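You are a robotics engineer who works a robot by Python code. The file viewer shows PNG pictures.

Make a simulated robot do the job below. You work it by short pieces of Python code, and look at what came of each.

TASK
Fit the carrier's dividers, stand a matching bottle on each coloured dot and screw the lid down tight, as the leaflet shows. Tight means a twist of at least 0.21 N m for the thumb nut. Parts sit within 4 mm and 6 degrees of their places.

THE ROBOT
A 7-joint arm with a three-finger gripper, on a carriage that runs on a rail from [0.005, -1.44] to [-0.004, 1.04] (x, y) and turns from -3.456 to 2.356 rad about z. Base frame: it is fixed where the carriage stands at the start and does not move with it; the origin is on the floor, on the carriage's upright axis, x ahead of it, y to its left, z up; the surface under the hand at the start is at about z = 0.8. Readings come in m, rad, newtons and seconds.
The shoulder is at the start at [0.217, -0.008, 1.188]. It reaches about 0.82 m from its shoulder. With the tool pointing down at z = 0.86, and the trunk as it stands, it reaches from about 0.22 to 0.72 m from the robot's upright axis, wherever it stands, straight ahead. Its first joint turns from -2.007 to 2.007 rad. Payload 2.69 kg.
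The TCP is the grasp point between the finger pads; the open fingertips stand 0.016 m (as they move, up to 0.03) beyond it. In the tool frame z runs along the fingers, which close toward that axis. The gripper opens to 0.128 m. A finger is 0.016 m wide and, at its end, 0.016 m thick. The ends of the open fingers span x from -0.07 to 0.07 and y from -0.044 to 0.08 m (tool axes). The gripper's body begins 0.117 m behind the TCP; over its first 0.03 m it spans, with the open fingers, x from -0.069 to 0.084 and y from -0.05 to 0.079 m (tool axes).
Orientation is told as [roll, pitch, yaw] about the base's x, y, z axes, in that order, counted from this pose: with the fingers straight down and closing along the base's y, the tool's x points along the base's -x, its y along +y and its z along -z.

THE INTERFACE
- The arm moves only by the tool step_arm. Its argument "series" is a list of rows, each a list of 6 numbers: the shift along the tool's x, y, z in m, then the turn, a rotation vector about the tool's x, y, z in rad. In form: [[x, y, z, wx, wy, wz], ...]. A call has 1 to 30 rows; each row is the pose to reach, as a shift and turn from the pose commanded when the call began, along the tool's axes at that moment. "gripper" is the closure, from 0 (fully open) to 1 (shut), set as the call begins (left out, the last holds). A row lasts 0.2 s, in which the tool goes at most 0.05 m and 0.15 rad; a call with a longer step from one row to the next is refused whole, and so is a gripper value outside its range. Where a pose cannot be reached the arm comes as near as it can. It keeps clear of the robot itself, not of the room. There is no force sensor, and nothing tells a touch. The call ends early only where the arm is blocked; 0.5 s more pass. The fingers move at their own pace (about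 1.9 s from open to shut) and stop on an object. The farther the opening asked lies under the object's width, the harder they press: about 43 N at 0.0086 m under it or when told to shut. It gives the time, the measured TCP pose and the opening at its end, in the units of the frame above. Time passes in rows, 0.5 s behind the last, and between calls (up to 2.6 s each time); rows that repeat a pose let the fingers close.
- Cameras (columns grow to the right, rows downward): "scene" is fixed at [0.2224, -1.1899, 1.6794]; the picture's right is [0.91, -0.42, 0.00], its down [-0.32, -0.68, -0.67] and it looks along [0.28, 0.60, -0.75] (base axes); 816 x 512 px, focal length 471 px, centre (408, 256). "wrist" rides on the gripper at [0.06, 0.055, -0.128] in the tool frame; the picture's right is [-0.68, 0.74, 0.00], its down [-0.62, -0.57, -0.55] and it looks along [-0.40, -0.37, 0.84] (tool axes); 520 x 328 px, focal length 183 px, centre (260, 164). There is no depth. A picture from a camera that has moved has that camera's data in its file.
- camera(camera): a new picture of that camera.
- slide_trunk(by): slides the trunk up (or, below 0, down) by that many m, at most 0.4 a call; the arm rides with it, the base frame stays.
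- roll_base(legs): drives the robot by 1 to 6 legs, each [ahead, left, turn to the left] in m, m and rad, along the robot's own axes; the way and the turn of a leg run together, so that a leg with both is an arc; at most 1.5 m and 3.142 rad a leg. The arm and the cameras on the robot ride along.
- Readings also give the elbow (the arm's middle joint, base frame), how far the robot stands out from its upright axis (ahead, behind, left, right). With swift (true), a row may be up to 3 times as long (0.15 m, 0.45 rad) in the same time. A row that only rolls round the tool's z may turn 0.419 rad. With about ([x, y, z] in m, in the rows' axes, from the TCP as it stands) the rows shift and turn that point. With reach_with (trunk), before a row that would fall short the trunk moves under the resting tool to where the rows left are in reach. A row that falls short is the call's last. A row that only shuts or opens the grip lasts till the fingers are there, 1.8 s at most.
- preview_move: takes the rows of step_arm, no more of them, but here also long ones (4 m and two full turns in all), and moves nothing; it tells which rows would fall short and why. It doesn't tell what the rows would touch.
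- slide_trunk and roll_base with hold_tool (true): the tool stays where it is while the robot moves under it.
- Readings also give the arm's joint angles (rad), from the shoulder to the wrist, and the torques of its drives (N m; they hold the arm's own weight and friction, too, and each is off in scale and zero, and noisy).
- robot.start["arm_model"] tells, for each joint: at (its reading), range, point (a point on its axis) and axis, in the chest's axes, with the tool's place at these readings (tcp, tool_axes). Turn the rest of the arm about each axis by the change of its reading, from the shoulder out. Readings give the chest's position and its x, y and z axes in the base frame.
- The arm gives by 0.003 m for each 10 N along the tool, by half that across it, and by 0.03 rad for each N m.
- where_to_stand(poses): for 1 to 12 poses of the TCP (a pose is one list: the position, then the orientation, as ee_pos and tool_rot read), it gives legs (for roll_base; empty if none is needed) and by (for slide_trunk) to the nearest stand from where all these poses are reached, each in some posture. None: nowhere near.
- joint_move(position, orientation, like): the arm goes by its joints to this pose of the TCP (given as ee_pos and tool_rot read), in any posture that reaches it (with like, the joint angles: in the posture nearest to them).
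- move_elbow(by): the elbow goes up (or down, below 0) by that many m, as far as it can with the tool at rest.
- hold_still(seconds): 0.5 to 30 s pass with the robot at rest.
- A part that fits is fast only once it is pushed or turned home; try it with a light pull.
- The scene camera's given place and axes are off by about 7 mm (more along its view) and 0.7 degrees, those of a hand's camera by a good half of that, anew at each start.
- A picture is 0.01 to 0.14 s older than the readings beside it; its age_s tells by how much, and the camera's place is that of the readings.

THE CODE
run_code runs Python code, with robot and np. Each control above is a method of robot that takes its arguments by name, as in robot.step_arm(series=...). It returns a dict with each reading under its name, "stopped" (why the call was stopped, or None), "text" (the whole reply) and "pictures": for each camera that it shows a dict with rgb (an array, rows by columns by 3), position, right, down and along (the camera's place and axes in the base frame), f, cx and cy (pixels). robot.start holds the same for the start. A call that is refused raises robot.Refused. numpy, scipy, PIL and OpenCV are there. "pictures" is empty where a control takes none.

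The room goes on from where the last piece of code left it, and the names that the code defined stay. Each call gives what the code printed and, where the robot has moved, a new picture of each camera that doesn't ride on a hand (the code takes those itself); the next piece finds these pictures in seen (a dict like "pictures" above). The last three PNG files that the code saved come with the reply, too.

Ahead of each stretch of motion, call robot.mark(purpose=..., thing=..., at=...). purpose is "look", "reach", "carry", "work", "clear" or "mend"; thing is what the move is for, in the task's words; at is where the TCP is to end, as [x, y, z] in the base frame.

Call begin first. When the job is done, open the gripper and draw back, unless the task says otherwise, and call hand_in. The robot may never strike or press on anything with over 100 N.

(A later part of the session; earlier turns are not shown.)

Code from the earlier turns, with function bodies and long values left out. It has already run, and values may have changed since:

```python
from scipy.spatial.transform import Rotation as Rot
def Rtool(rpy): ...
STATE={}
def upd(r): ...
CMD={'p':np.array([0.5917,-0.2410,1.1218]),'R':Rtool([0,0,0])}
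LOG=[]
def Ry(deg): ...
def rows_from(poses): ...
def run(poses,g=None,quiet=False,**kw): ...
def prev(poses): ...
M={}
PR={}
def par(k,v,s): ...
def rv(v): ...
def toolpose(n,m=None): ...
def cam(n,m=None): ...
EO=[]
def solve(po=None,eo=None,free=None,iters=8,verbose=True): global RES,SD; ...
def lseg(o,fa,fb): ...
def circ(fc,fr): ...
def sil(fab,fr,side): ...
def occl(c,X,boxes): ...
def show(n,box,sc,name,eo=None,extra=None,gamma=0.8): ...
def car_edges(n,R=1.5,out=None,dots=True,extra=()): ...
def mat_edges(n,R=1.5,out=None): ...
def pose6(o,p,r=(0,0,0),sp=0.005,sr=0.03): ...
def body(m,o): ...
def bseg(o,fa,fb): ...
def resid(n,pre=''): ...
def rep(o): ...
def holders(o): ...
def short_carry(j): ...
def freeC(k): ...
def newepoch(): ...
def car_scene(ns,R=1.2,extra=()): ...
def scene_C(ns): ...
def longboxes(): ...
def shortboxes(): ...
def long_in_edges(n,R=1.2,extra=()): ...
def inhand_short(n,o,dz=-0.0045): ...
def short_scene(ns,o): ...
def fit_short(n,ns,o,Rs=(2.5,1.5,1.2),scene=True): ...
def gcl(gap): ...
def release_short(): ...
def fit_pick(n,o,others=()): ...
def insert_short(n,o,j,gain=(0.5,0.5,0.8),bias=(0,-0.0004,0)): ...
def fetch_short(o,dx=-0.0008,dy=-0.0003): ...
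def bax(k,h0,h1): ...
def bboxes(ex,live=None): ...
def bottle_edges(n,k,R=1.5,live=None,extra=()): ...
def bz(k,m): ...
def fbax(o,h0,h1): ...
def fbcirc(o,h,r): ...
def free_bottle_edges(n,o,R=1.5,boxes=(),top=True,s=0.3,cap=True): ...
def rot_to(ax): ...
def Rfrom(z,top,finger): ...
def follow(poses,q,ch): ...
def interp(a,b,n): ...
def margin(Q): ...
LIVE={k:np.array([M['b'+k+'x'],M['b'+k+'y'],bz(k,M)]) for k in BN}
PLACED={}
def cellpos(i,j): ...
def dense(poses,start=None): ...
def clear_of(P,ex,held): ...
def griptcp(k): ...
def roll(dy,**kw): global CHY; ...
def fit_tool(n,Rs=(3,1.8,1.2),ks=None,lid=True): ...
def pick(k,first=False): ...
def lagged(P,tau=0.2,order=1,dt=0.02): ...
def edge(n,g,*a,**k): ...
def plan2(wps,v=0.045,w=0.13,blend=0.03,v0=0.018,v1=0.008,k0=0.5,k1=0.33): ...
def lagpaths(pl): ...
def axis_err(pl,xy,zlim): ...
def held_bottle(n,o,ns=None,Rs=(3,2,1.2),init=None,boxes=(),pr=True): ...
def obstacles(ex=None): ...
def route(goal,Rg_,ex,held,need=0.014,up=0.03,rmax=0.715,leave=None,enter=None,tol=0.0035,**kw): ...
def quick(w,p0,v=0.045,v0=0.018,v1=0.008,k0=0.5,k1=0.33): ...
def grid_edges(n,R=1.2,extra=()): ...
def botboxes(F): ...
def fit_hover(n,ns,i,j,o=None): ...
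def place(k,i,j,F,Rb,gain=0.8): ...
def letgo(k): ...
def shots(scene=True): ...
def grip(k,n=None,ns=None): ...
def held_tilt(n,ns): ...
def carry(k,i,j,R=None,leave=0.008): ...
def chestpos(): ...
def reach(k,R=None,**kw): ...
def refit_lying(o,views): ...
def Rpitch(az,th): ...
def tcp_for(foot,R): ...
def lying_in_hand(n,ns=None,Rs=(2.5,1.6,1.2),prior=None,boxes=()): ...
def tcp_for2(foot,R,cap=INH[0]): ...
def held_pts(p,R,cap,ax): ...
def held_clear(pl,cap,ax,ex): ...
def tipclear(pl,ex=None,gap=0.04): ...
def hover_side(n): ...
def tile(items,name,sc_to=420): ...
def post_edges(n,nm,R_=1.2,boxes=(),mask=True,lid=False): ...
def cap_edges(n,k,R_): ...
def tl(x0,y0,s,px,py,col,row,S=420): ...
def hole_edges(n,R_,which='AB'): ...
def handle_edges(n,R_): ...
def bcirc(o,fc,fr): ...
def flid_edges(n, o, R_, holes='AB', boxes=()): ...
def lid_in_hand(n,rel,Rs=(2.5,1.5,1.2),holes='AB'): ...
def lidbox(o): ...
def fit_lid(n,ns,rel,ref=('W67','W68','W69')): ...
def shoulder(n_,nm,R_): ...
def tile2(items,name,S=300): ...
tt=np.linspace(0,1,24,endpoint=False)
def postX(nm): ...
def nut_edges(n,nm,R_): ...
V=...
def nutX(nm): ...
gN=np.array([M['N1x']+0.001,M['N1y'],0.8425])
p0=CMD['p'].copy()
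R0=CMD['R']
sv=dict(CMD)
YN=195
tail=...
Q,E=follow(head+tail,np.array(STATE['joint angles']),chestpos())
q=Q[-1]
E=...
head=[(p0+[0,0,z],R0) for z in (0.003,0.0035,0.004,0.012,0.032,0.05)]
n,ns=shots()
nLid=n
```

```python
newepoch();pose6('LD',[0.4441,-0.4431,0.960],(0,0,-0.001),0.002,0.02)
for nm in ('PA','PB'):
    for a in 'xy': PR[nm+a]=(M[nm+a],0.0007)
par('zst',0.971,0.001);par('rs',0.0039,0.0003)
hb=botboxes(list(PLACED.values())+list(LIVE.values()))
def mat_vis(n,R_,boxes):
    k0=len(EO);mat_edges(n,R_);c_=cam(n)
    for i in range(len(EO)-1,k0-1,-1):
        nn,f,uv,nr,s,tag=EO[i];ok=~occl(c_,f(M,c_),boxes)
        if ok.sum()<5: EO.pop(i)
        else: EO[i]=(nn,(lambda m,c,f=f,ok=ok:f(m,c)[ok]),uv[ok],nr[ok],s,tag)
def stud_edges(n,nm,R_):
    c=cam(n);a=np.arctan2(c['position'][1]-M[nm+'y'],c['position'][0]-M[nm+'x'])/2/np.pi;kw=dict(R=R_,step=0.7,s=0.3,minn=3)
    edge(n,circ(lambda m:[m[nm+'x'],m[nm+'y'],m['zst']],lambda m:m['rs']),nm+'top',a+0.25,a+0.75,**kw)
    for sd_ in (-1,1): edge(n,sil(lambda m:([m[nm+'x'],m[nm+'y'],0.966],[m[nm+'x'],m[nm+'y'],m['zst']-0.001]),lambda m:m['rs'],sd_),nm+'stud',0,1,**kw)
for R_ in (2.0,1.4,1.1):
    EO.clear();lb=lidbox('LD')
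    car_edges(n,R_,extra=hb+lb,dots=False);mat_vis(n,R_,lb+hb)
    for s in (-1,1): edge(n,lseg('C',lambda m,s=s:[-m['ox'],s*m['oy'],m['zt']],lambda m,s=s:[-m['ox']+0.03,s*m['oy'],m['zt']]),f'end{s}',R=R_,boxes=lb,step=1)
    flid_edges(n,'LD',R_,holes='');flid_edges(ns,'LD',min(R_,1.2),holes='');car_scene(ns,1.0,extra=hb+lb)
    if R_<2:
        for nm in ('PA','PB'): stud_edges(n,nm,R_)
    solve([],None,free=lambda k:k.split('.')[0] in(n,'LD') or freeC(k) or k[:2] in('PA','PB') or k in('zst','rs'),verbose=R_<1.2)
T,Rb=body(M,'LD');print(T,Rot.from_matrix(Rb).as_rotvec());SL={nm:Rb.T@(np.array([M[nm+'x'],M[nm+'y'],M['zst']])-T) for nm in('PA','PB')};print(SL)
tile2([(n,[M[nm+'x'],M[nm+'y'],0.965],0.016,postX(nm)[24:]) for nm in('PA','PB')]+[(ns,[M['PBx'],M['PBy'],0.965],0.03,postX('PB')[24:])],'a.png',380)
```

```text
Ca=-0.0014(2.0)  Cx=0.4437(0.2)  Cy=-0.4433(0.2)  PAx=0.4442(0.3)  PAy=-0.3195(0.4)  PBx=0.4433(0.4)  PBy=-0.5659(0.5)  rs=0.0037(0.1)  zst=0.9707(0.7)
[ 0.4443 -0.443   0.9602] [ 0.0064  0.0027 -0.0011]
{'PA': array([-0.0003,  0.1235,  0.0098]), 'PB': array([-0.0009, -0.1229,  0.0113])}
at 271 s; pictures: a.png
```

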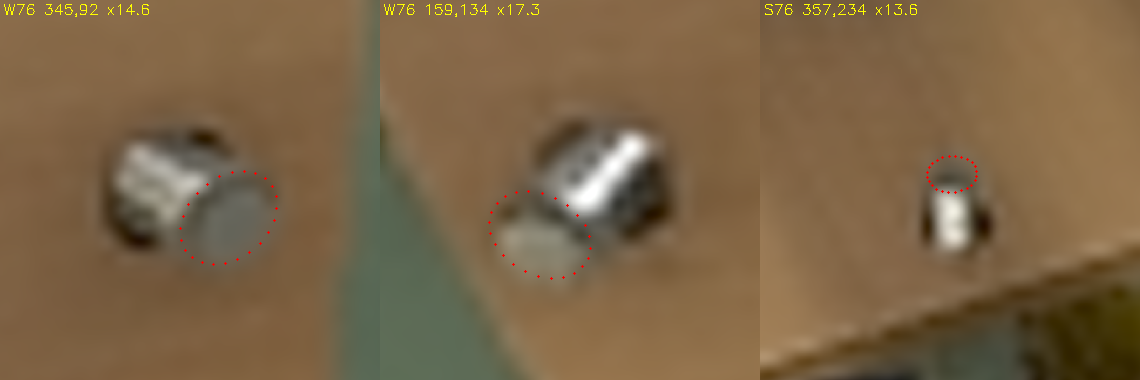

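```python
YN=188;RN=Ry(YN);gN=np.array([M['N1x']+0.001,M['N1y'],0.8425])
pl=plan2([(np.array([0.437,-0.40,1.062]),Ry(45)),(np.array([0.43,-0.25,1.045]),Ry(105)),(np.r_[gN[:2]+[0,-0.03],0.94],Ry(YN-8)),(np.r_[gN[:2],0.895],RN),(gN+[0,0,0.008],RN)],v=0.045,w=0.14,blend=0.025)
t=robot.preview_move(series=rows_from(pl))['text'];print(len(pl),t);assert t.startswith('every row')
robot.mark(purpose='reach',thing='thumb nut',at=list(gN))
r=run(pl,g=gcl(0.044))
n,ns=shots()
def fit_at_nut(n,nuts=('N1','N2')):
    newepoch()
    for R_ in (3,1.8,1.2):
        EO.clear();mat_vis(n,min(R_,2),[])
        for nm in nuts: nut_edges(n,nm,R_)
        solve([],None,free=lambda k:k.startswith(n+'.'),verbose=False)
    t,R=toolpose(n);print('tool',t,'-cmd',((t-CMD['p'])*1000).round(1),(Rot.from_matrix(R@CMD['R'].T).as_rotvec()*1000).round(1));return t,R
t,R=fit_at_nut(n);print((np.array([M['N1x'],M['N1y'],M['nz']])-t)*1000);resid(n);show(n,(140,20,400,220),4,'a.png')
```

```text
24 every row is in reach
t 276.6 pos [ 0.4183 -0.0252  0.8536] rot [-0.001  0.001 -3.004] gap 0.044 stop None
  q [-0.435 -0.651  1.199  1.225 -0.218  0.834 -2.414] tau [  1.7   -0.26 -19.57  -5.39   0.34  -0.05   0.03] base [0.0012, -0.5009, 0.004] chest [0.0015, -0.4991, 1.2126]
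  err mm [-3.   1.3  3.1] mrad [ 1.1 -0.9 -2. ]
tool [ 0.419  -0.0262  0.8537] -cmd [-2.3  0.3  3.2] [ 0.7 -0.7 -2.2]
[  1.3189  -0.3151 -29.7254]
mat1       n= 49 med=+0.81 first=+1.07 last=+0.66 sd=0.26 at [192.  90.]
mat3       n= 81 med=+0.41 first=+0.70 last=+0.22 sd=0.13 at [407. 124.]
N1top      n= 74 med=-0.21 first=-0.12 last=-0.02 sd=0.29 at [259. 157.]
N1hole     n= 23 med=-0.03 first=+0.13 last=+0.23 sd=0.27 at [260. 147.]
N1bot      n= 31 med=+0.52 first=+0.50 last=+0.31 sd=0.39 at [256. 126.]
N2top      n=113 med=-0.29 first=-0.27 last=-0.24 sd=0.13 at [227. 104.]
N2hole     n= 29 med=-0.20 first=-0.27 last=-0.15 sd=0.08 at [219.  93.]
N2bot      n= 45 med=+0.05 first=+0.05 last=+0.27 sd=0.40 at [230.  74.]
at 277 s; pictures: scene, a.png
```

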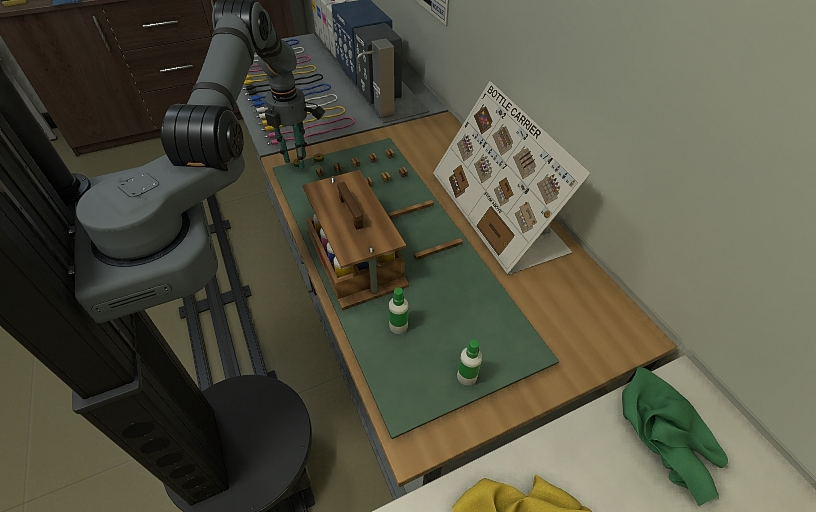

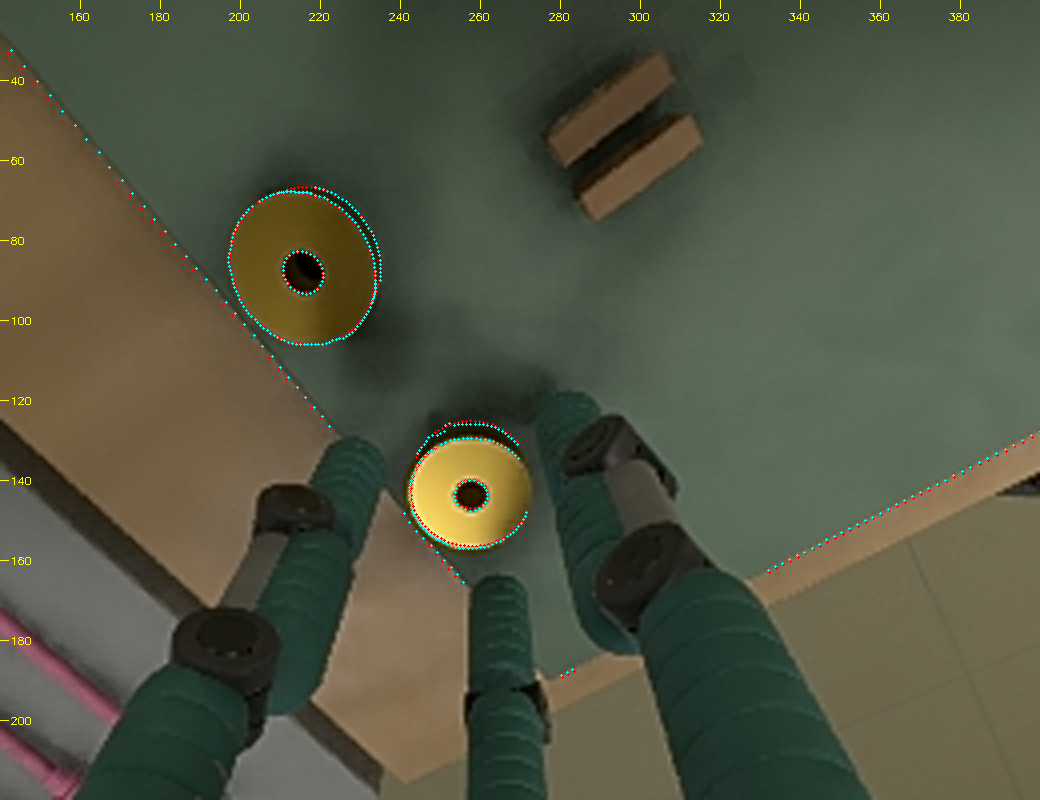

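```python
p0=CMD['p'].copy();d=np.array([0.0012,-0.0003])
r=run([(p0+[d[0],d[1],-z],RN) for z in (0.005,0.0095,0.0118)])
n,ns=shots();t,R=fit_at_nut(n);print((np.array([M['N1x'],M['N1y'],M['nz']])-t)*1000);show(n,(180,70,340,200),6,'a.png');print(STATE['arm_model'] and '')
```

```text
t 277.6 pos [ 0.4199 -0.0259  0.8404] rot [-0.001  0.001 -3.004] gap 0.044 stop None
  q [-0.44  -0.642  1.232  1.208 -0.213  0.815 -2.41 ] tau [  1.45   0.22 -19.57  -5.27   0.32  -0.01   0.  ] base [0.0012, -0.5009, 0.004] chest [0.0015, -0.4991, 1.2126]
  err mm [-2.6  0.9  1.7] mrad [ 1.1 -0.9 -2. ]
tool [ 0.4198 -0.0258  0.8415] -cmd [-2.7  0.9  2.8] [ 0.7 -0.6 -2.2]
[  0.4874  -0.6442 -17.4861]
at 278 s; pictures: scene, a.png
```

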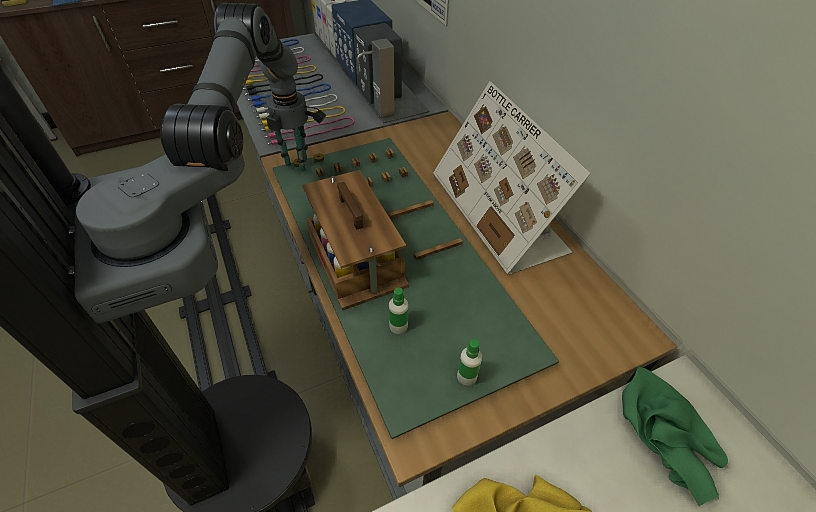

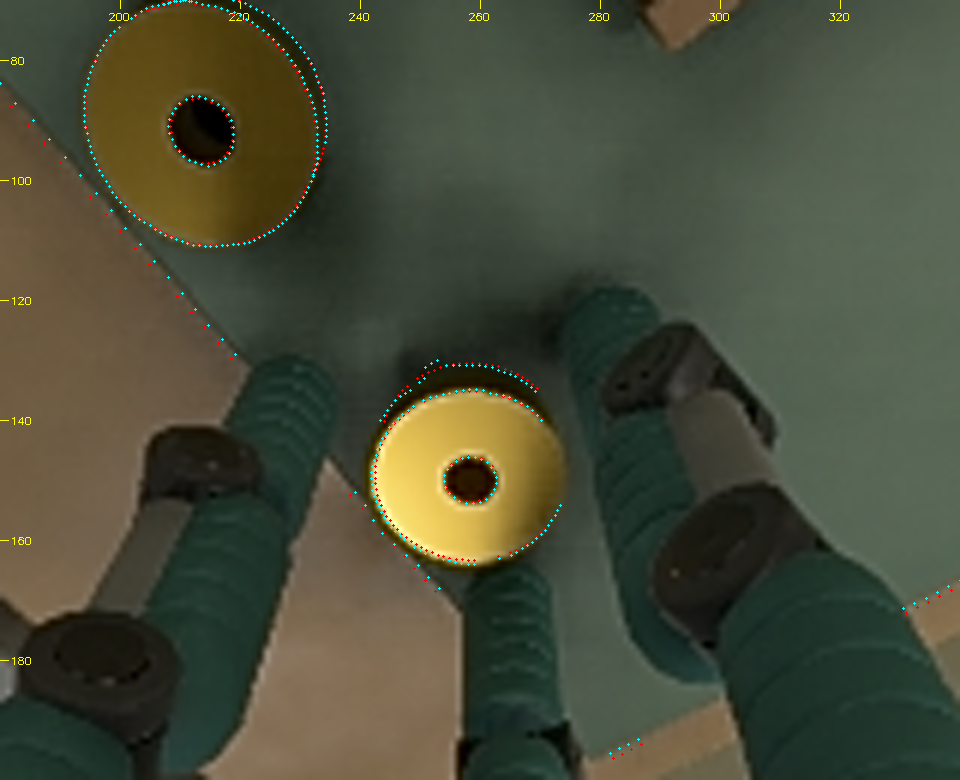

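```python
p1=CMD['p']+[0.0004,-0.0005,-0.0002]
r=run([(p1,RN)]*3,g=gcl(0.027))
n,ns=shots()
def fnut_edges(n,o,R_):
    c_=cam(n);T,Rb=body(M,o);cl=Rb.T@(c_['position']-T);a=np.arctan2(cl[1],cl[0])/2/np.pi
    if n[0]=='W':
        edge(n,bcirc(o,lambda m:[0,0,0],lambda m:m['nr']),o+'top',0,0.98,R=R_,step=1,s=0.3)
        edge(n,bcirc(o,lambda m:[0,0,0],lambda m:m['nh']),o+'hole',0,0.96,R=R_,step=0.8,s=0.15,mask=False)
def nut_in_hand(n,rel=(0,0,0.0172),pr=True):
    t,R=toolpose(n);o='n'+n[1:];pose6(o,t+R@np.array(rel),Rot.from_matrix(R@Ry(0).T@rv([0,0,-np.arctan2(-R[0,1],R[1,1])])).as_rotvec(),(0.001,0.001,0.0015),(0.02,0.02,1e-4));keep=list(EO)
    for R_ in (2,1.2):
        EO.clear();fnut_edges(n,o,R_);solve([],None,free=lambda k:k.startswith(o+'.'),verbose=False)
    T,Rb=body(M,o);EO[:0]=keep
    if pr: print(o,'top',T,'in tool',(R.T@(T-t)*1000).round(2),'tilt',(Rb[:2,2]*1000).round(0))
    return T,Rb,R.T@(T-t)
EO.clear();T,Rb,rel=nut_in_hand(n);show(n,(200,100,320,200),8,'a.png')
```

```text
t 278.8 pos [ 0.4192 -0.0276  0.8397] rot [-0.002  0.001 -3.004] gap 0.0297 stop None
  q [-0.436 -0.646  1.23   1.213 -0.211  0.812 -2.409] tau [  0.66  -0.03 -19.39  -5.29   0.3    0.14  -0.07] base [0.0012, -0.5009, 0.004] chest [0.0015, -0.4991, 1.2126]
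  err mm [-3.7 -0.3  1.2] mrad [ 2.1 -0.7 -2. ]
n79 top [ 0.4191 -0.0274  0.8237] in tool [ 0.08  0.2  16.32] tilt [  7. -10.]
at 279 s; pictures: scene, a.png
```

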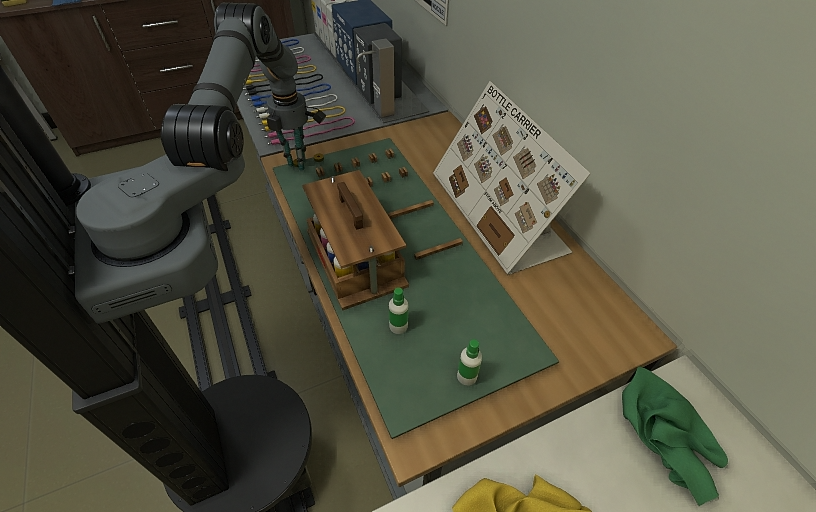

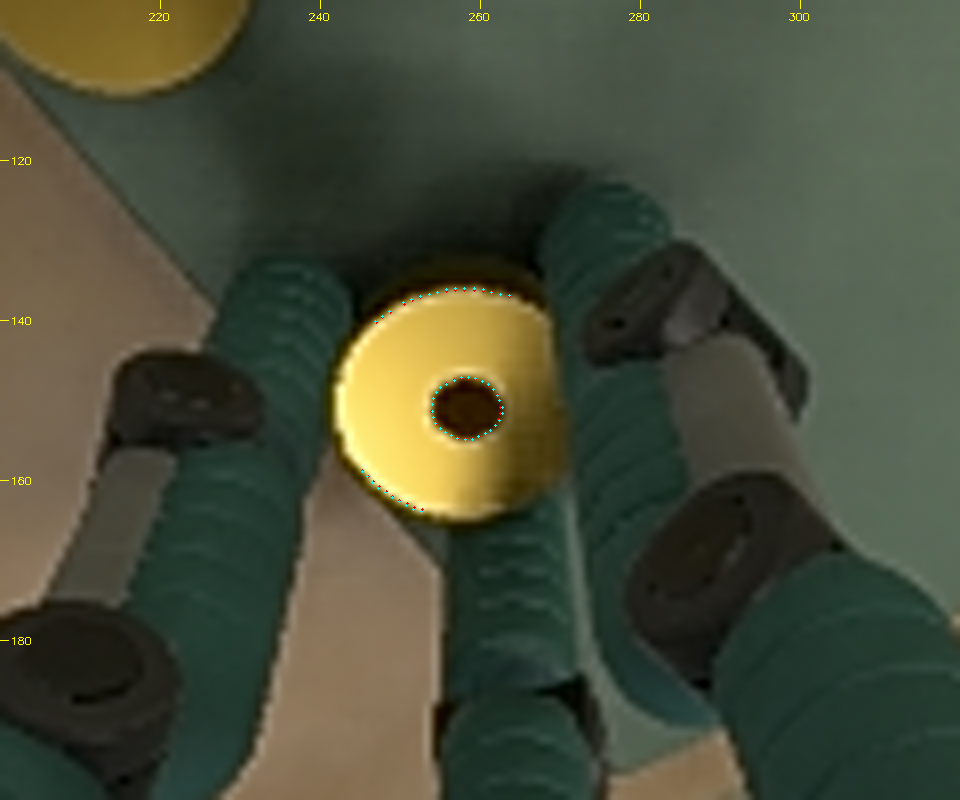

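```python
def to_stud(nm,R,z=1.009,comp=(0.0015,0.0,0.0)):
    p0=CMD['p'].copy();g=np.array([M[nm+'x'],M[nm+'y'],z])+comp
    w=[(p0+[0,0,0.06],CMD['R']),(np.array([(p0[0]+g[0])/2,-0.21,1.045 if nm=='PA' else 1.06]),R)]
    if nm=='PB': w.append((np.array([g[0]+0.01,-0.48,1.075]),R))
    w+=[(np.r_[g[:2],1.045 if nm=='PA' else 1.06],R),(g,R)]
    pl=plan2(w,v=0.045,w=0.14,blend=0.025,v0=0.012)
    for P in lagpaths(pl): print('low over lid',P[P[:,1]<-0.255][:,2].min().round(3),'over bar',P[(P[:,1]<-0.34)&(P[:,1]>-0.545)][:,2].min().round(3) if nm=='PB' else '')
    t=robot.preview_move(series=rows_from(pl))['text'];print(len(pl),t);assert t.startswith('every row')
    return pl
pl=to_stud('PA',RN)
robot.mark(purpose='carry',thing='thumb nut',at=[M['PAx'],M['PAy'],1.0])
r=run(pl)
n,ns=shots();show(n,(0,0,520,328),2,'a.png',eo=[]);show(ns,(300,140,370,210),12,'b.png',eo=[])
```

```text
low over lid 1.009 over bar 
low over lid 1.009 over bar 
14 every row is in reach
t 282.1 pos [ 0.4425 -0.3208  1.0086] rot [-0.002  0.001 -3.003] gap 0.0297 stop None
  q [ 0.178 -0.913  0.41   2.14  -0.169  0.684 -2.728] tau [  1.38   0.38 -11.64  -5.61   0.25   0.04  -0.09] base [0.0012, -0.5009, 0.004] chest [0.0015, -0.4991, 1.2126]
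  err mm [-3.2 -1.3 -0.4] mrad [ 2.1 -0.7 -1. ]
at 282 s; pictures: scene, a.png, b.png
```

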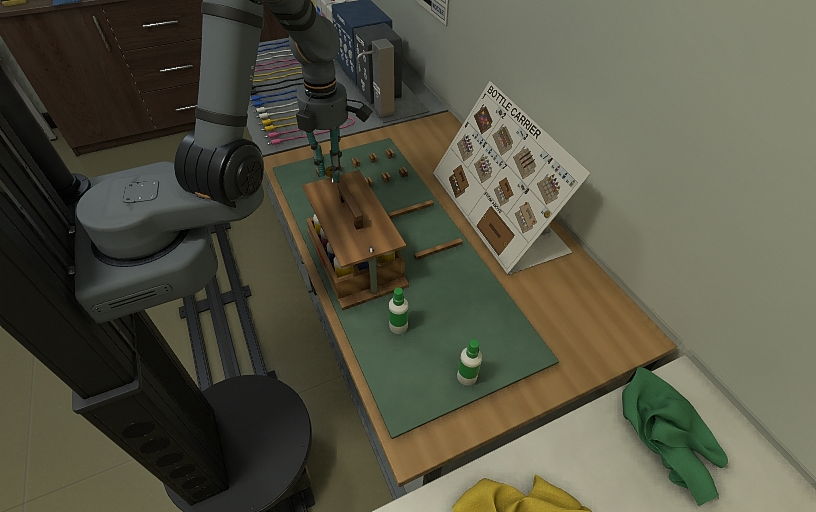

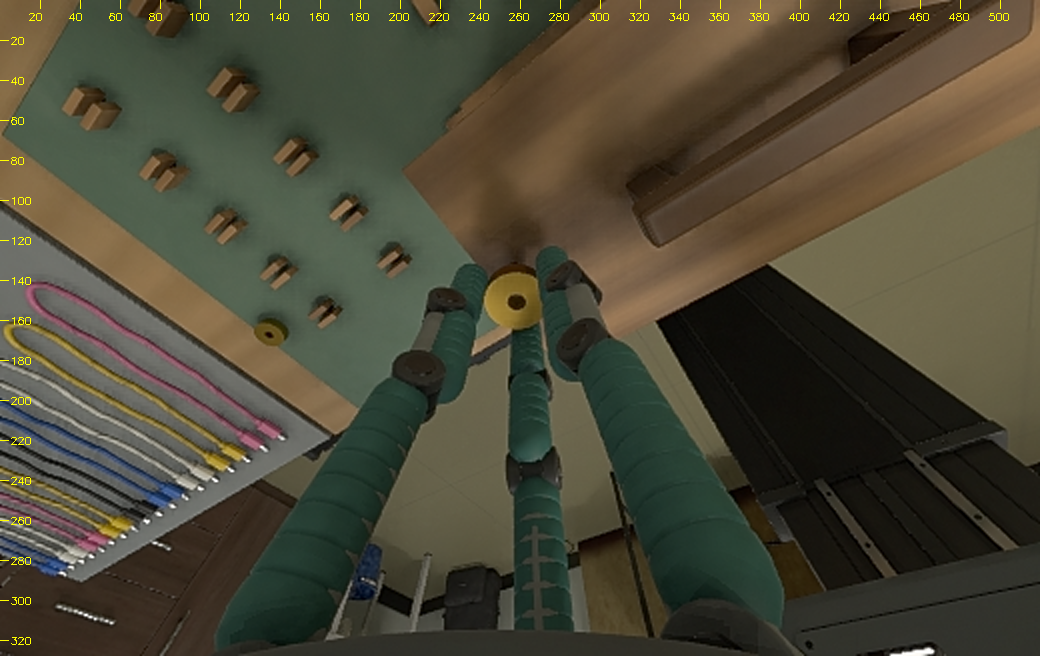

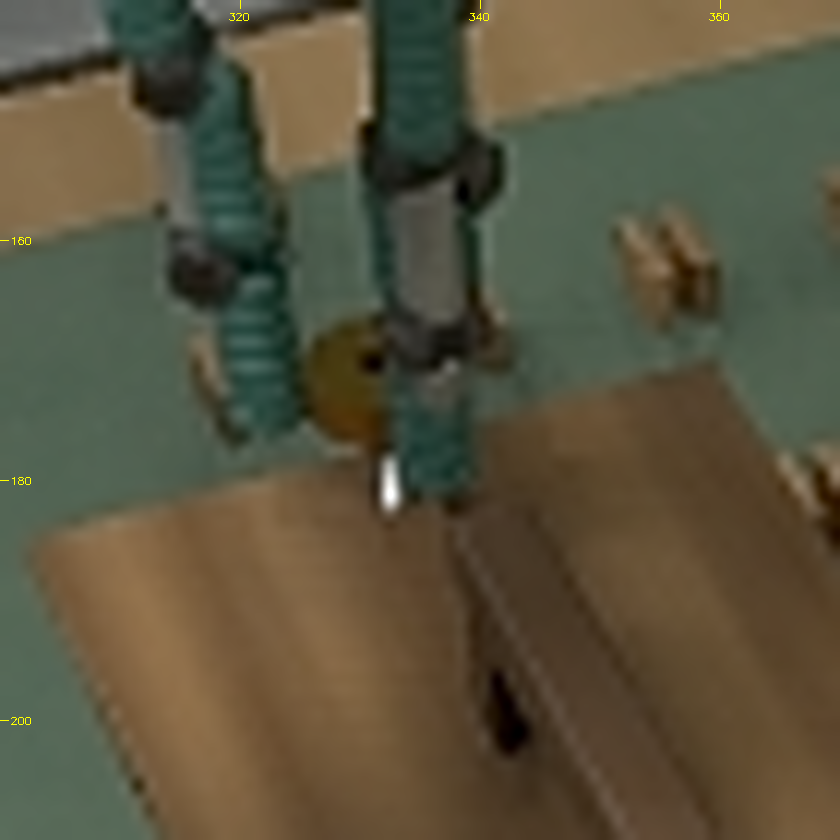

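```python
def fhandle_edges(n,o,R_):
    c_=cam(n);T,Rb=body(M,o);cl=Rb.T@(c_['position']-T);zt=M['hz']-M['lz'];zb=M['hzb']-M['lz']
    L=lambda sx,z:bseg(o,lambda m:[sx*m['hw'],-m['hL'],z],lambda m:[sx*m['hw'],m['hL'],z]);sx=np.sign(cl[0])
    edge(n,L(-sx,zt),'hfar',R=R_,s=0.5)
    if abs(cl[0])>0.03: edge(n,L(sx,zb),'hnearb',0.2,0.8,R=R_,s=0.5)
def lid_obs(n,R_):
    lb=lidbox('LD');k0=len(EO);flid_edges(n,'LD',R_,holes='');fhandle_edges(n,'LD',R_);mat_vis(n,R_,lb+hb)
    car_edges(n,R_,extra=hb+lb,dots=False)
def fit_at_stud(n,nm,ns=None,ref=(),freeL=False,n2=True):
    newepoch();fr=[n]+list(ref)
    for k in list(M):
        if k.startswith('LD.'): PR[k]=(M[k],0.0005 if '.x' in k else 0.003)
    for R_ in (3,1.6,1.1):
        EO.clear()
        for v in fr: lid_obs(v,R_ if v==n else 1.1)
        if n2: nut_edges(n,'N2',min(R_,1.5))
        if nLid in ref:
            for a in('PA','PB'): stud_edges(nLid,a,1.1)
        if ns and freeL: flid_edges(ns,'LD',1.1,holes='')
        solve([],None,free=lambda k:k.split('.')[0] in fr or (freeL and (k.startswith('LD.') or k[:2] in('PA','PB'))),verbose=False)
    t,R=toolpose(n);T,Rb,rel=nut_in_hand(n,(0,0,0.0168));P=np.array([M[nm+'x'],M[nm+'y'],M['zst']]);B=T-np.array([0,0,0.015])+R[:,2]*0.015+[0,0,0.015]
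    print('tool',t,'-cmd',((t-CMD['p'])*1000).round(1),'rot',(Rot.from_matrix(R@CMD['R'].T).as_rotvec()*1000).round(1),'stud-nutbottom',((P-B)*1000).round(2),'stud-tool',((P-t)*1000).round(2));return P-B,t,R
for a in ('PAx','PAy','PBx','PBy'): PR[a]=(M[a],0.0005)
e,t,R=fit_at_stud(n,'PA',ns,ref=[nLid],freeL=True);print(body(M,'LD')[0],[M[f'LD.w{i}'] for i in range(3)],M['PAx'],M['PAy']);resid(n);show(n,(0,0,520,328),2,'a.png')
```

```text
n80 top [ 0.4432 -0.3201  0.9937] in tool [ 0.04  0.22 16.26] tilt [ 5. -5.]
tool [ 0.4431 -0.32    1.0099] -cmd [-2.5 -0.4  0.9] rot [ 3.7 -0.6 -0.3] stud-nutbottom [ 0.93  0.65 -7.94] stud-tool [  1.02   0.56 -39.2 ]
[ 0.4439 -0.4431  0.9606] [np.float64(0.006283684862994718), np.float64(0.001275923649770659), np.float64(-0.0011991219337360618)] 0.44416684352311114 -0.3194000811347707
LDlx-1     n= 91 med=-0.14 first=+0.44 last=-1.11 sd=0.30 at [403. 122.]
LDlx1      n= 40 med=+0.29 first=+0.29 last=+0.39 sd=0.40 at [253.  42.]
LDly1      n= 34 med=+0.00 first=-0.47 last=-0.01 sd=0.30 at [226. 117.]
hfar       n=120 med=+0.35 first=+0.83 last=-0.04 sd=0.28 at [410.  78.]
hnearb     n= 80 med=+0.12 first=+0.03 last=+0.27 sd=0.14 at [393.  54.]
mat1       n=101 med=+0.56 first=+0.63 last=+0.53 sd=0.25 at [116. 156.]
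mat2       n= 51 med=-0.10 first=-0.01 last=-0.26 sd=0.09 at [20. 35.]
mat3       n=  7 med=+0.33 first=+0.36 last=+0.12 sd=0.28 at [250. 163.]
ox1        n= 42 med=-0.44 first=-0.03 last=+0.29 sd=0.36 at [260.  26.]
N2top      n= 41 med=-0.01 first=+0.02 last=-0.03 sd=0.18 at [140. 172.]
N2hole     n= 10 med=+0.10 first=+0.09 last=+0.04 sd=0.09 at [136. 168.]
N2bot      n= 17 med=+0.35 first=+0.57 last=+0.05 sd=0.19 at [141. 161.]
n80top     n= 26 med=-0.06 first=-0.10 last=-0.13 sd=0.11 at [264. 137.]
n80hole    n= 30 med=-0.04 first=-0.11 last=+0.04 sd=0.08 at [261. 154.]
at 282 s; pictures: a.png
```

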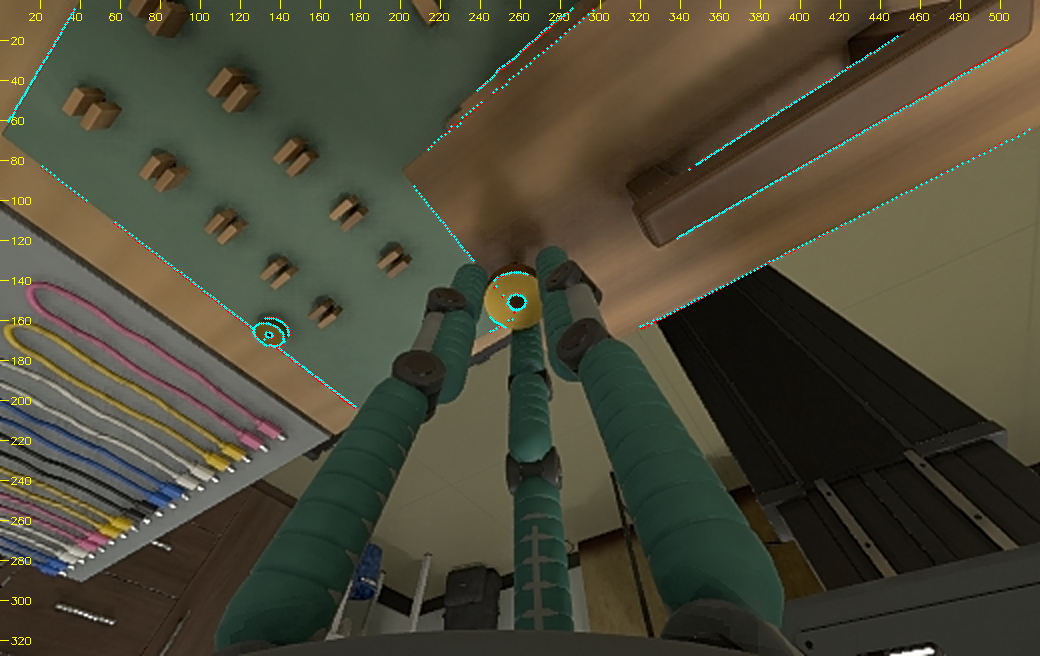

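```python
p0=CMD['p'].copy();d=np.array([0.0010,0.0004])
r=run([(p0+[d[0],d[1],-z],RN) for z in (0.003,0.0065,0.009,0.0105)])
n,ns=shots();e,t,R=fit_at_stud(n,'PA');tile([(n,t+[0,0,-0.02],0.04),(ns,t+[0,0,-0.025],0.05)],'a.png',420)
```

```text
t 283.2 pos [ 0.4428 -0.3192  0.9979] rot [-0.002  0.001 -3.003] gap 0.0297 stop None
  q [ 0.182 -0.915  0.443  2.145 -0.157  0.641 -2.716] tau [  1.48   0.19 -12.37  -5.13   0.2    0.06  -0.14] base [0.0012, -0.5009, 0.004] chest [0.0015, -0.4991, 1.2125]
  err mm [-3.9 -0.1 -0.6] mrad [ 2.1 -0.7 -1. ]
n81 top [ 0.4443 -0.3197  0.9827] in tool [ 0.11  0.28 16.19] tilt [ 7. -8.]
tool [ 0.4441 -0.3195  0.9989] -cmd [-2.6 -0.4  0.4] rot [3.1 0.2 0.2] stud-nutbottom [-0.11  0.24  3.  ] stud-tool [  0.03   0.08 -28.19]
at 283 s; pictures: scene, a.png
```

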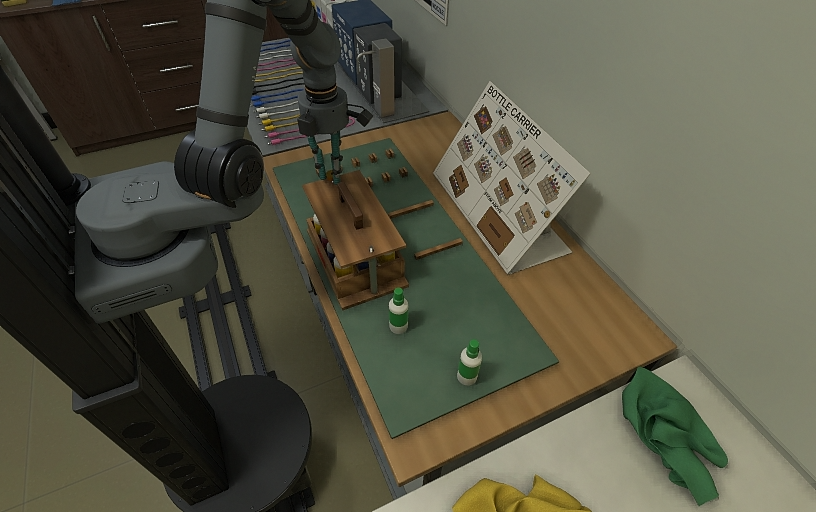

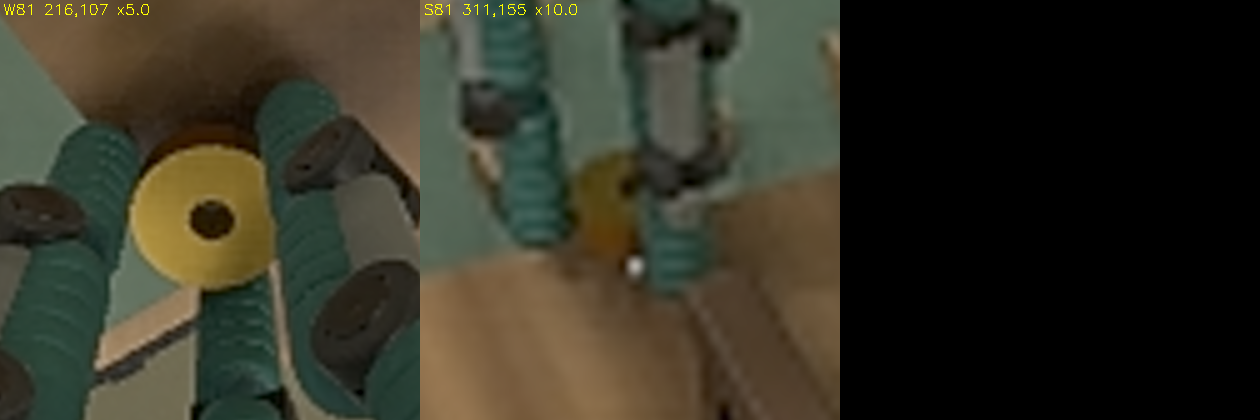

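```python
p0=CMD['p'].copy()
r=run([(p0+[0,0,-z],RN) for z in (0.002,0.004)])
n,ns=shots();e,t,R=fit_at_stud(n,'PA');tile([(n,t+[0,0,-0.02],0.04),(ns,t+[0,0,-0.025],0.05)],'a.png',420)
```

```text
t 283.8 pos [ 0.4438 -0.3193  0.9978] rot [-0.002  0.001 -3.003] gap 0.0297 stop None
  q [ 0.182 -0.916  0.45   2.145 -0.155  0.632 -2.712] tau [ -0.55   0.4  -10.29  -5.05   0.39  -0.23   0.  ] base [0.0012, -0.5009, 0.004] chest [0.0013, -0.5002, 1.2135]
  err mm [-2.9 -0.2  3.3] mrad [ 2.1 -0.7 -1. ]
n82 top [ 0.4441 -0.3199  0.9814] in tool [ 0.21  0.36 16.28] tilt [ 6. -8.]
tool [ 0.4439 -0.3196  0.9976] -cmd [-2.8 -0.5  3.1] rot [ 3.4  0.1 -0.2] stud-nutbottom [0.05 0.46 4.36] stud-tool [  0.3    0.23 -26.92]
at 284 s; pictures: scene, a.png
```

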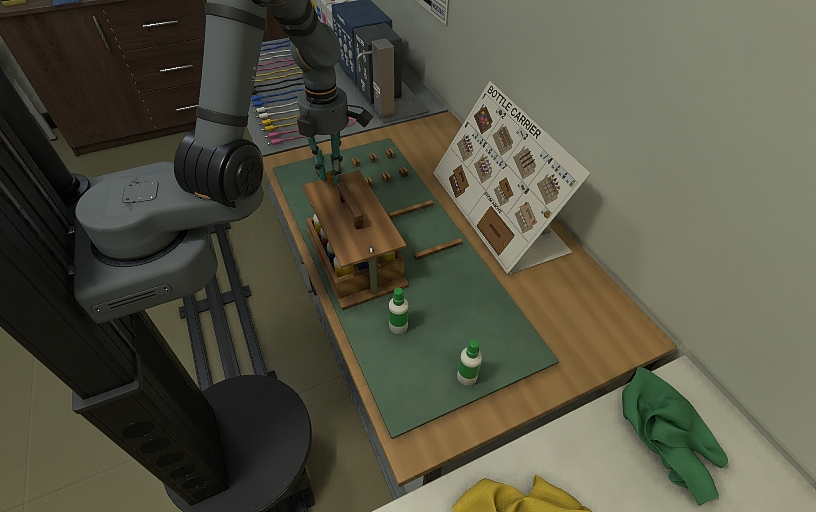

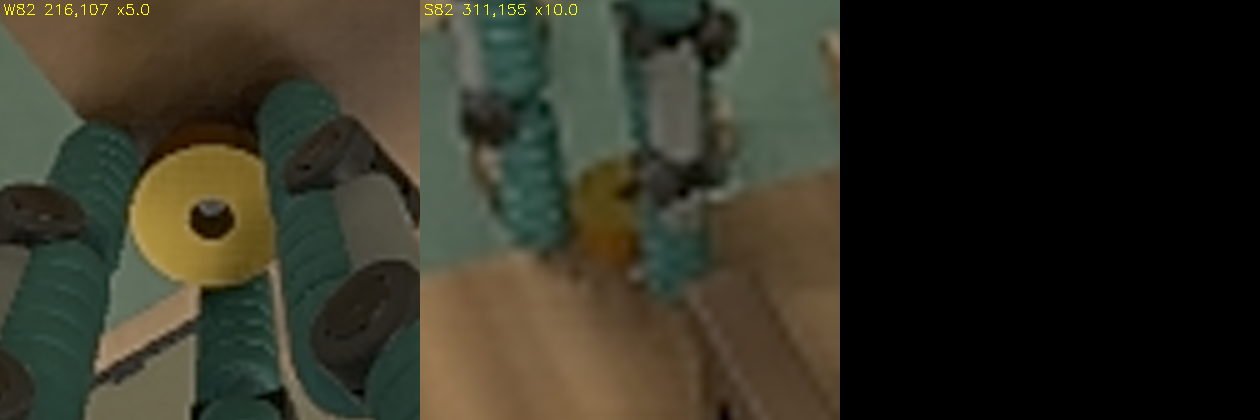

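```python
YAW=[YN];TL=[]
def turn(deg,dz=0,step=18,g=None,nm='PA',pic=True,dxy=(0,0)):
    p0=CMD['p'].copy();k=int(np.ceil(abs(deg)/step));y0=YAW[0]
    r=run([(p0+np.r_[dxy,-dz]*(i/k),Ry(y0-deg*i/k)) for i in range(1,k+1)],g=g,quiet=True);YAW[0]=y0-deg
    er=Rot.from_matrix(Rtool(r['tool_rot'])@CMD['R'].T).as_rotvec()
    print('yaw',YAW[0],'q7',r['joint angles'][6],'tau',r['joint torques'],'rot err',(er*1000).round(1),'pos err',((np.array(r['ee_pos'])-CMD['p'])*1000).round(1),'gap',r['finger_gap'],r['stopped'])
    n,ns=shots();e,t,R=fit_at_stud(n,nm,n2=(nm=='PA'));TL.append((YAW[0],r['joint torques'][6],er[2],t[2],CMD['p'][2]))
    if pic: tile([(n,t+[0,0,-0.02],0.04),(ns,t+[0,0,-0.025],0.05),(n,t+[0,0,-0.02],0.16)],'a.png',420)
    return n,ns
robot.mark(purpose='work',thing='thumb nut',at=[M['PAx'],M['PAy'],0.992])
n,ns=turn(90)
```

```text
yaw 98 q7 -1.176 tau [0.11, 0.2, -9.99, -4.86, 0.57, -0.23, 0.0] rot err [ 6.2 -1.1  6.6] pos err [-3.1 -0.2  2.8] gap 0.0297 None
n83 top [ 0.4437 -0.3201  0.9813] in tool [-0.02  0.12 16.52] tilt [ -3. -10.]
tool [ 0.4437 -0.3203  0.9978] -cmd [-2.9 -1.1  3.3] rot [ 6.5 -2.2  6.2] stud-nutbottom [0.47 0.65 4.43] stud-tool [  0.42   0.86 -27.09]
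at 285 s; pictures: scene, a.png
```

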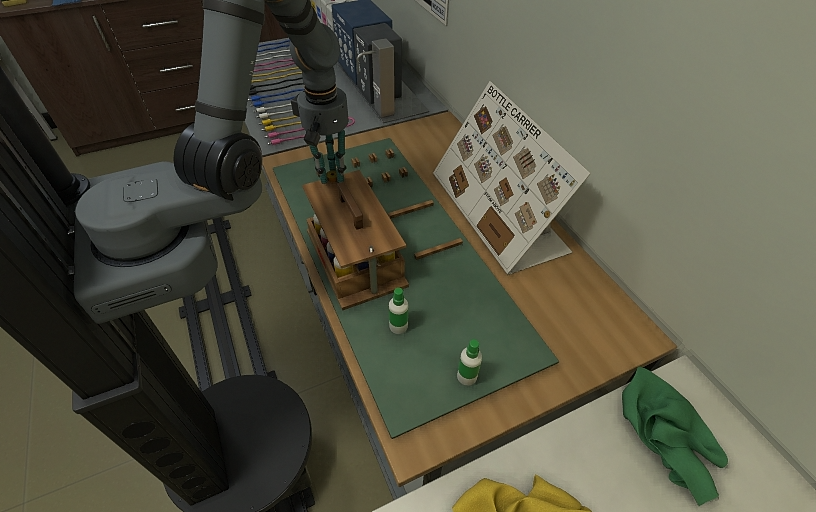

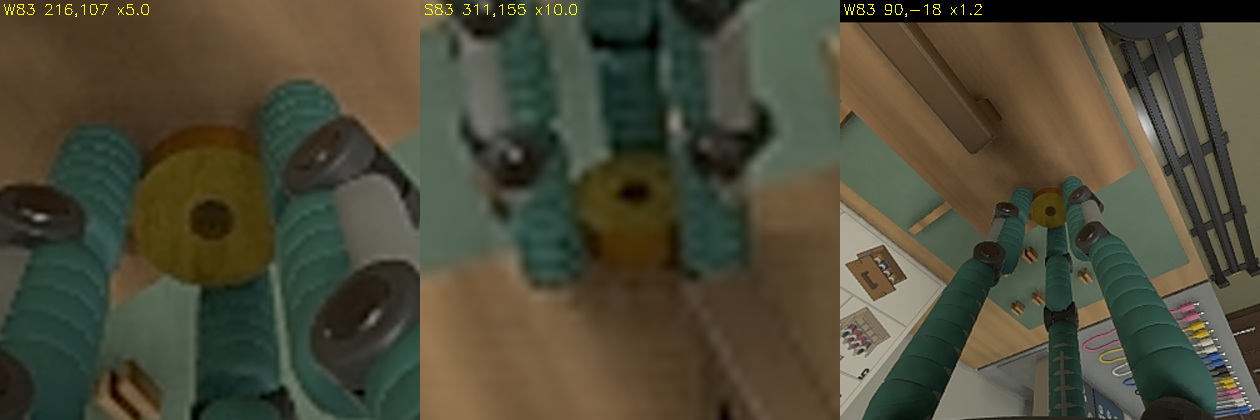

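```python
n,ns=turn(110,step=19)
```

```text
yaw -12 q7 0.703 tau [0.38, 0.16, -10.96, -4.78, 0.39, -0.4, 0.02] rot err [ 0.6  2.9 -4.6] pos err [-3.2  0.   0. ] gap 0.0297 None
n84 top [ 0.4441 -0.3201  0.9804] in tool [ 0.13 -0.01 16.35] tilt [-1.  2.]
tool [ 0.4443 -0.3201  0.9968] -cmd [-2.4 -1.   2.3] rot [ 1.   2.1 -4.8] stud-nutbottom [0.11 0.68 5.29] stud-tool [ -0.09   0.73 -26.06]
at 287 s; pictures: scene, a.png
```

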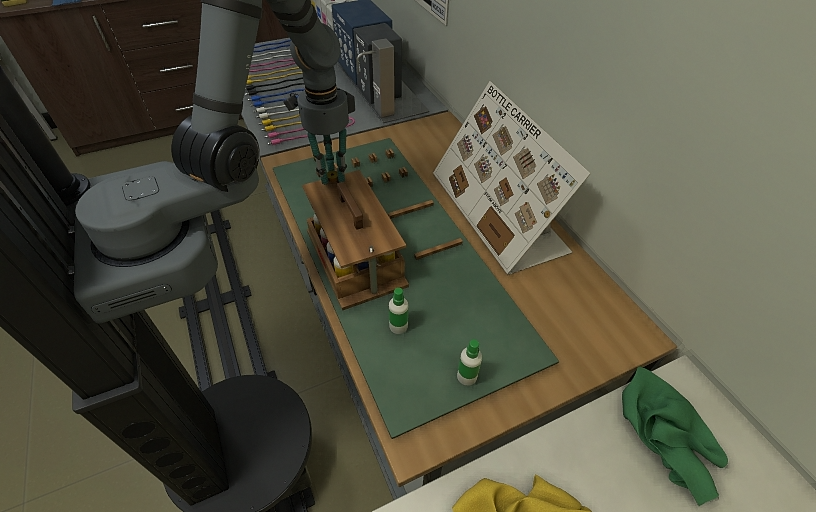

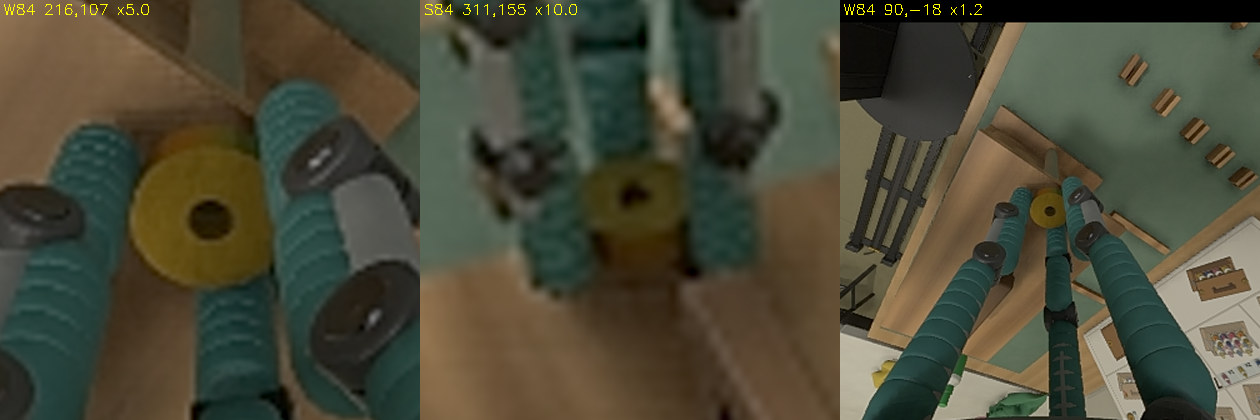

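```python
n,ns=turn(120,dz=0.0005,step=20)
```

```text
yaw -132 q7 2.634 tau [-0.09, 0.59, -10.08, -4.12, 0.5, -0.34, -0.02] rot err [ 1.4  0.1 -2.2] pos err [-3.1 -0.2  0.1] gap 0.0291 None
n85 top [ 0.4438 -0.3199  0.9793] in tool [ 0.07  0.02 16.36] tilt [ 4. -1.]
tool [ 0.4437 -0.32    0.9956] -cmd [-3.  -0.9  1.6] rot [ 2.7  0.5 -2. ] stud-nutbottom [0.42 0.44 6.45] stud-tool [  0.47   0.57 -24.91]
at 288 s; pictures: scene, a.png
```

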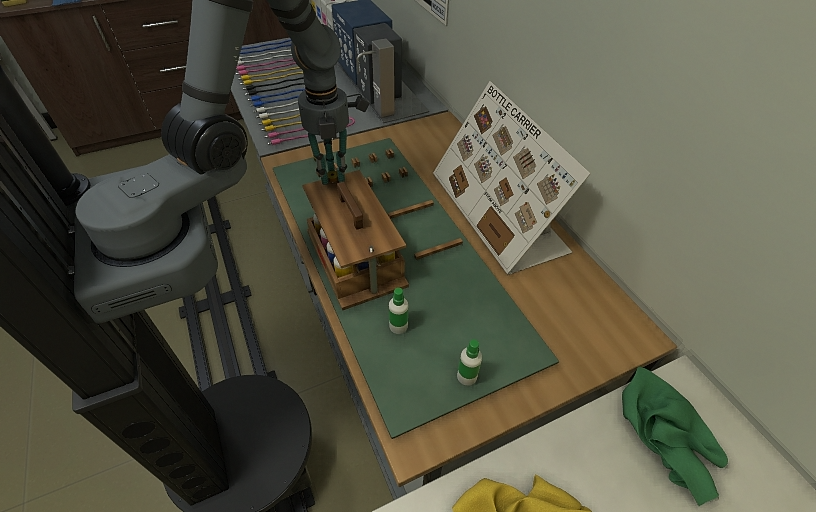

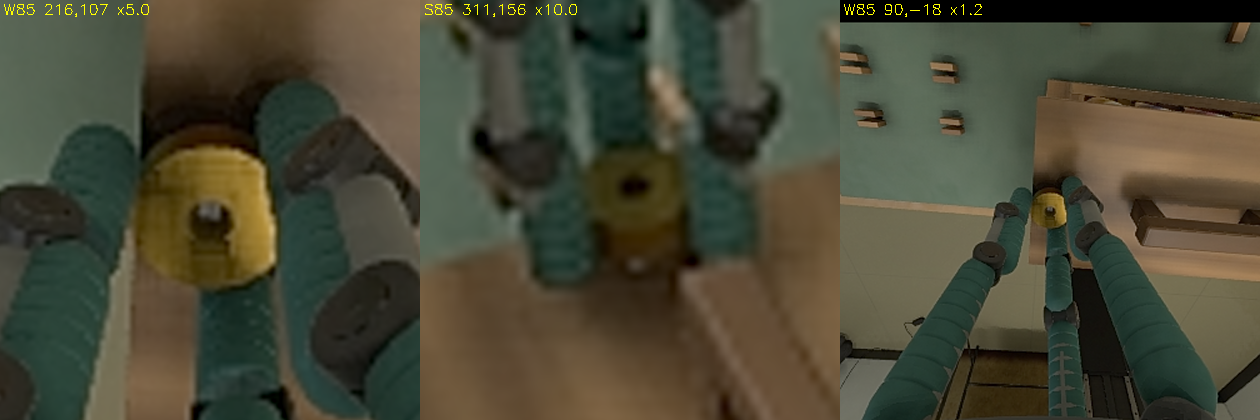

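```python
x=robot.camera(camera='wrist');print([k for k in x]);print(x['text'])
print(STATE['joint angles'],STATE['elbow'],STATE["joints allow a turn about the tool's z of"])
pl=[(CMD['p'],Ry(YAW[0]+a)) for a in np.linspace(0,320,15)[1:]];prev(pl)
```

```text
['stopped', 'text', 'taken', 'pictures']
taken
[-0.393, -0.068, 0.36, 2.34, -0.124, 0.513, 2.634] [0.3294, -0.3787, 1.4708] [0.524, -5.76]
would fall short: row 8, 9, 10, 11, 12, 13 (row 8: the arm would meet the robot's body; short by 0.0 m and 2.164 rad; another posture of the arm reaches the last pose; with reach_with the robot looks for a place from which the rows are in reach)
at 288 s; pictures: scene
```

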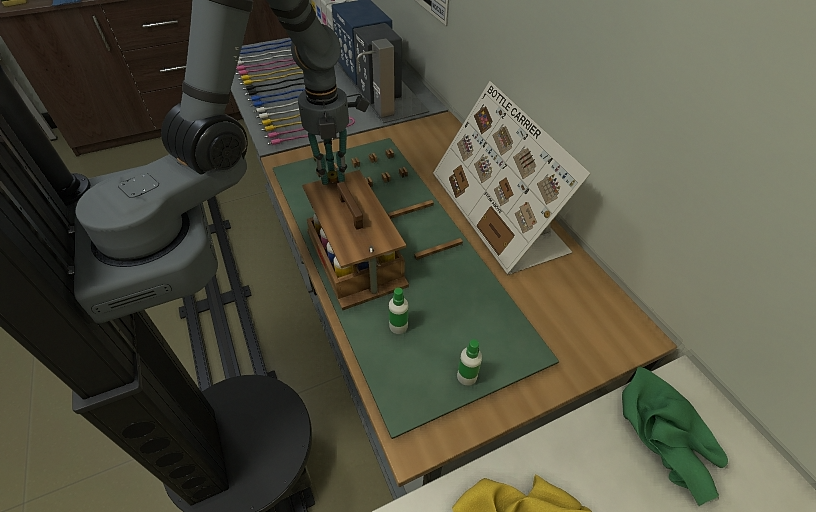

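```python
def rollrows(deg,dz=0,step=22,wait=0,dxy=(0,0),ease=True):
    k=int(np.ceil(abs(deg)/step));w=np.ones(k+(1 if ease and k>3 else 0))
    if len(w)>k: w[0]=0.55;w[-1]=0.45
    f=np.cumsum(w)/w.sum();d=CMD['R'].T@np.r_[dxy,-dz]
    return [[0.0]*6]*wait+[[float(x) for x in np.r_[d*a,0,0,np.radians(deg)*a]] for a in f]
def do_roll(rows,g=None):
    a=dict(series=rows)
    if g is not None: a['gripper']=float(g)
    r=upd(robot.step_arm(**a));last=np.array(rows[-1]);CMD['p']=CMD['p']+CMD['R']@last[:3];YAW[0]-=np.degrees(last[5]);CMD['R']=Ry(YAW[0])
    er=Rot.from_matrix(Rtool(r['tool_rot'])@CMD['R'].T).as_rotvec();LOG.append((r['t'],CMD['p'].copy(),CMD['R'].copy(),{k:r[k] for k in r if k not in('pictures','text')}))
    print('t',r['t'],'yaw',round(YAW[0],1),'q',r['joint angles'],'tau',r['joint torques'],'\n   rot err',(er*1000).round(1),'pos err',((np.array(r['ee_pos'])-CMD['p'])*1000).round(1),'gap',r['finger_gap'],r['stopped'])
    if r['stopped'] or abs(er).max()>0.05: print(r['text'])
    return r,er
print(robot.preview_move(series=rollrows(-320))['text'])
```

```text
every row is in reach
at 288 s; pictures: scene
```

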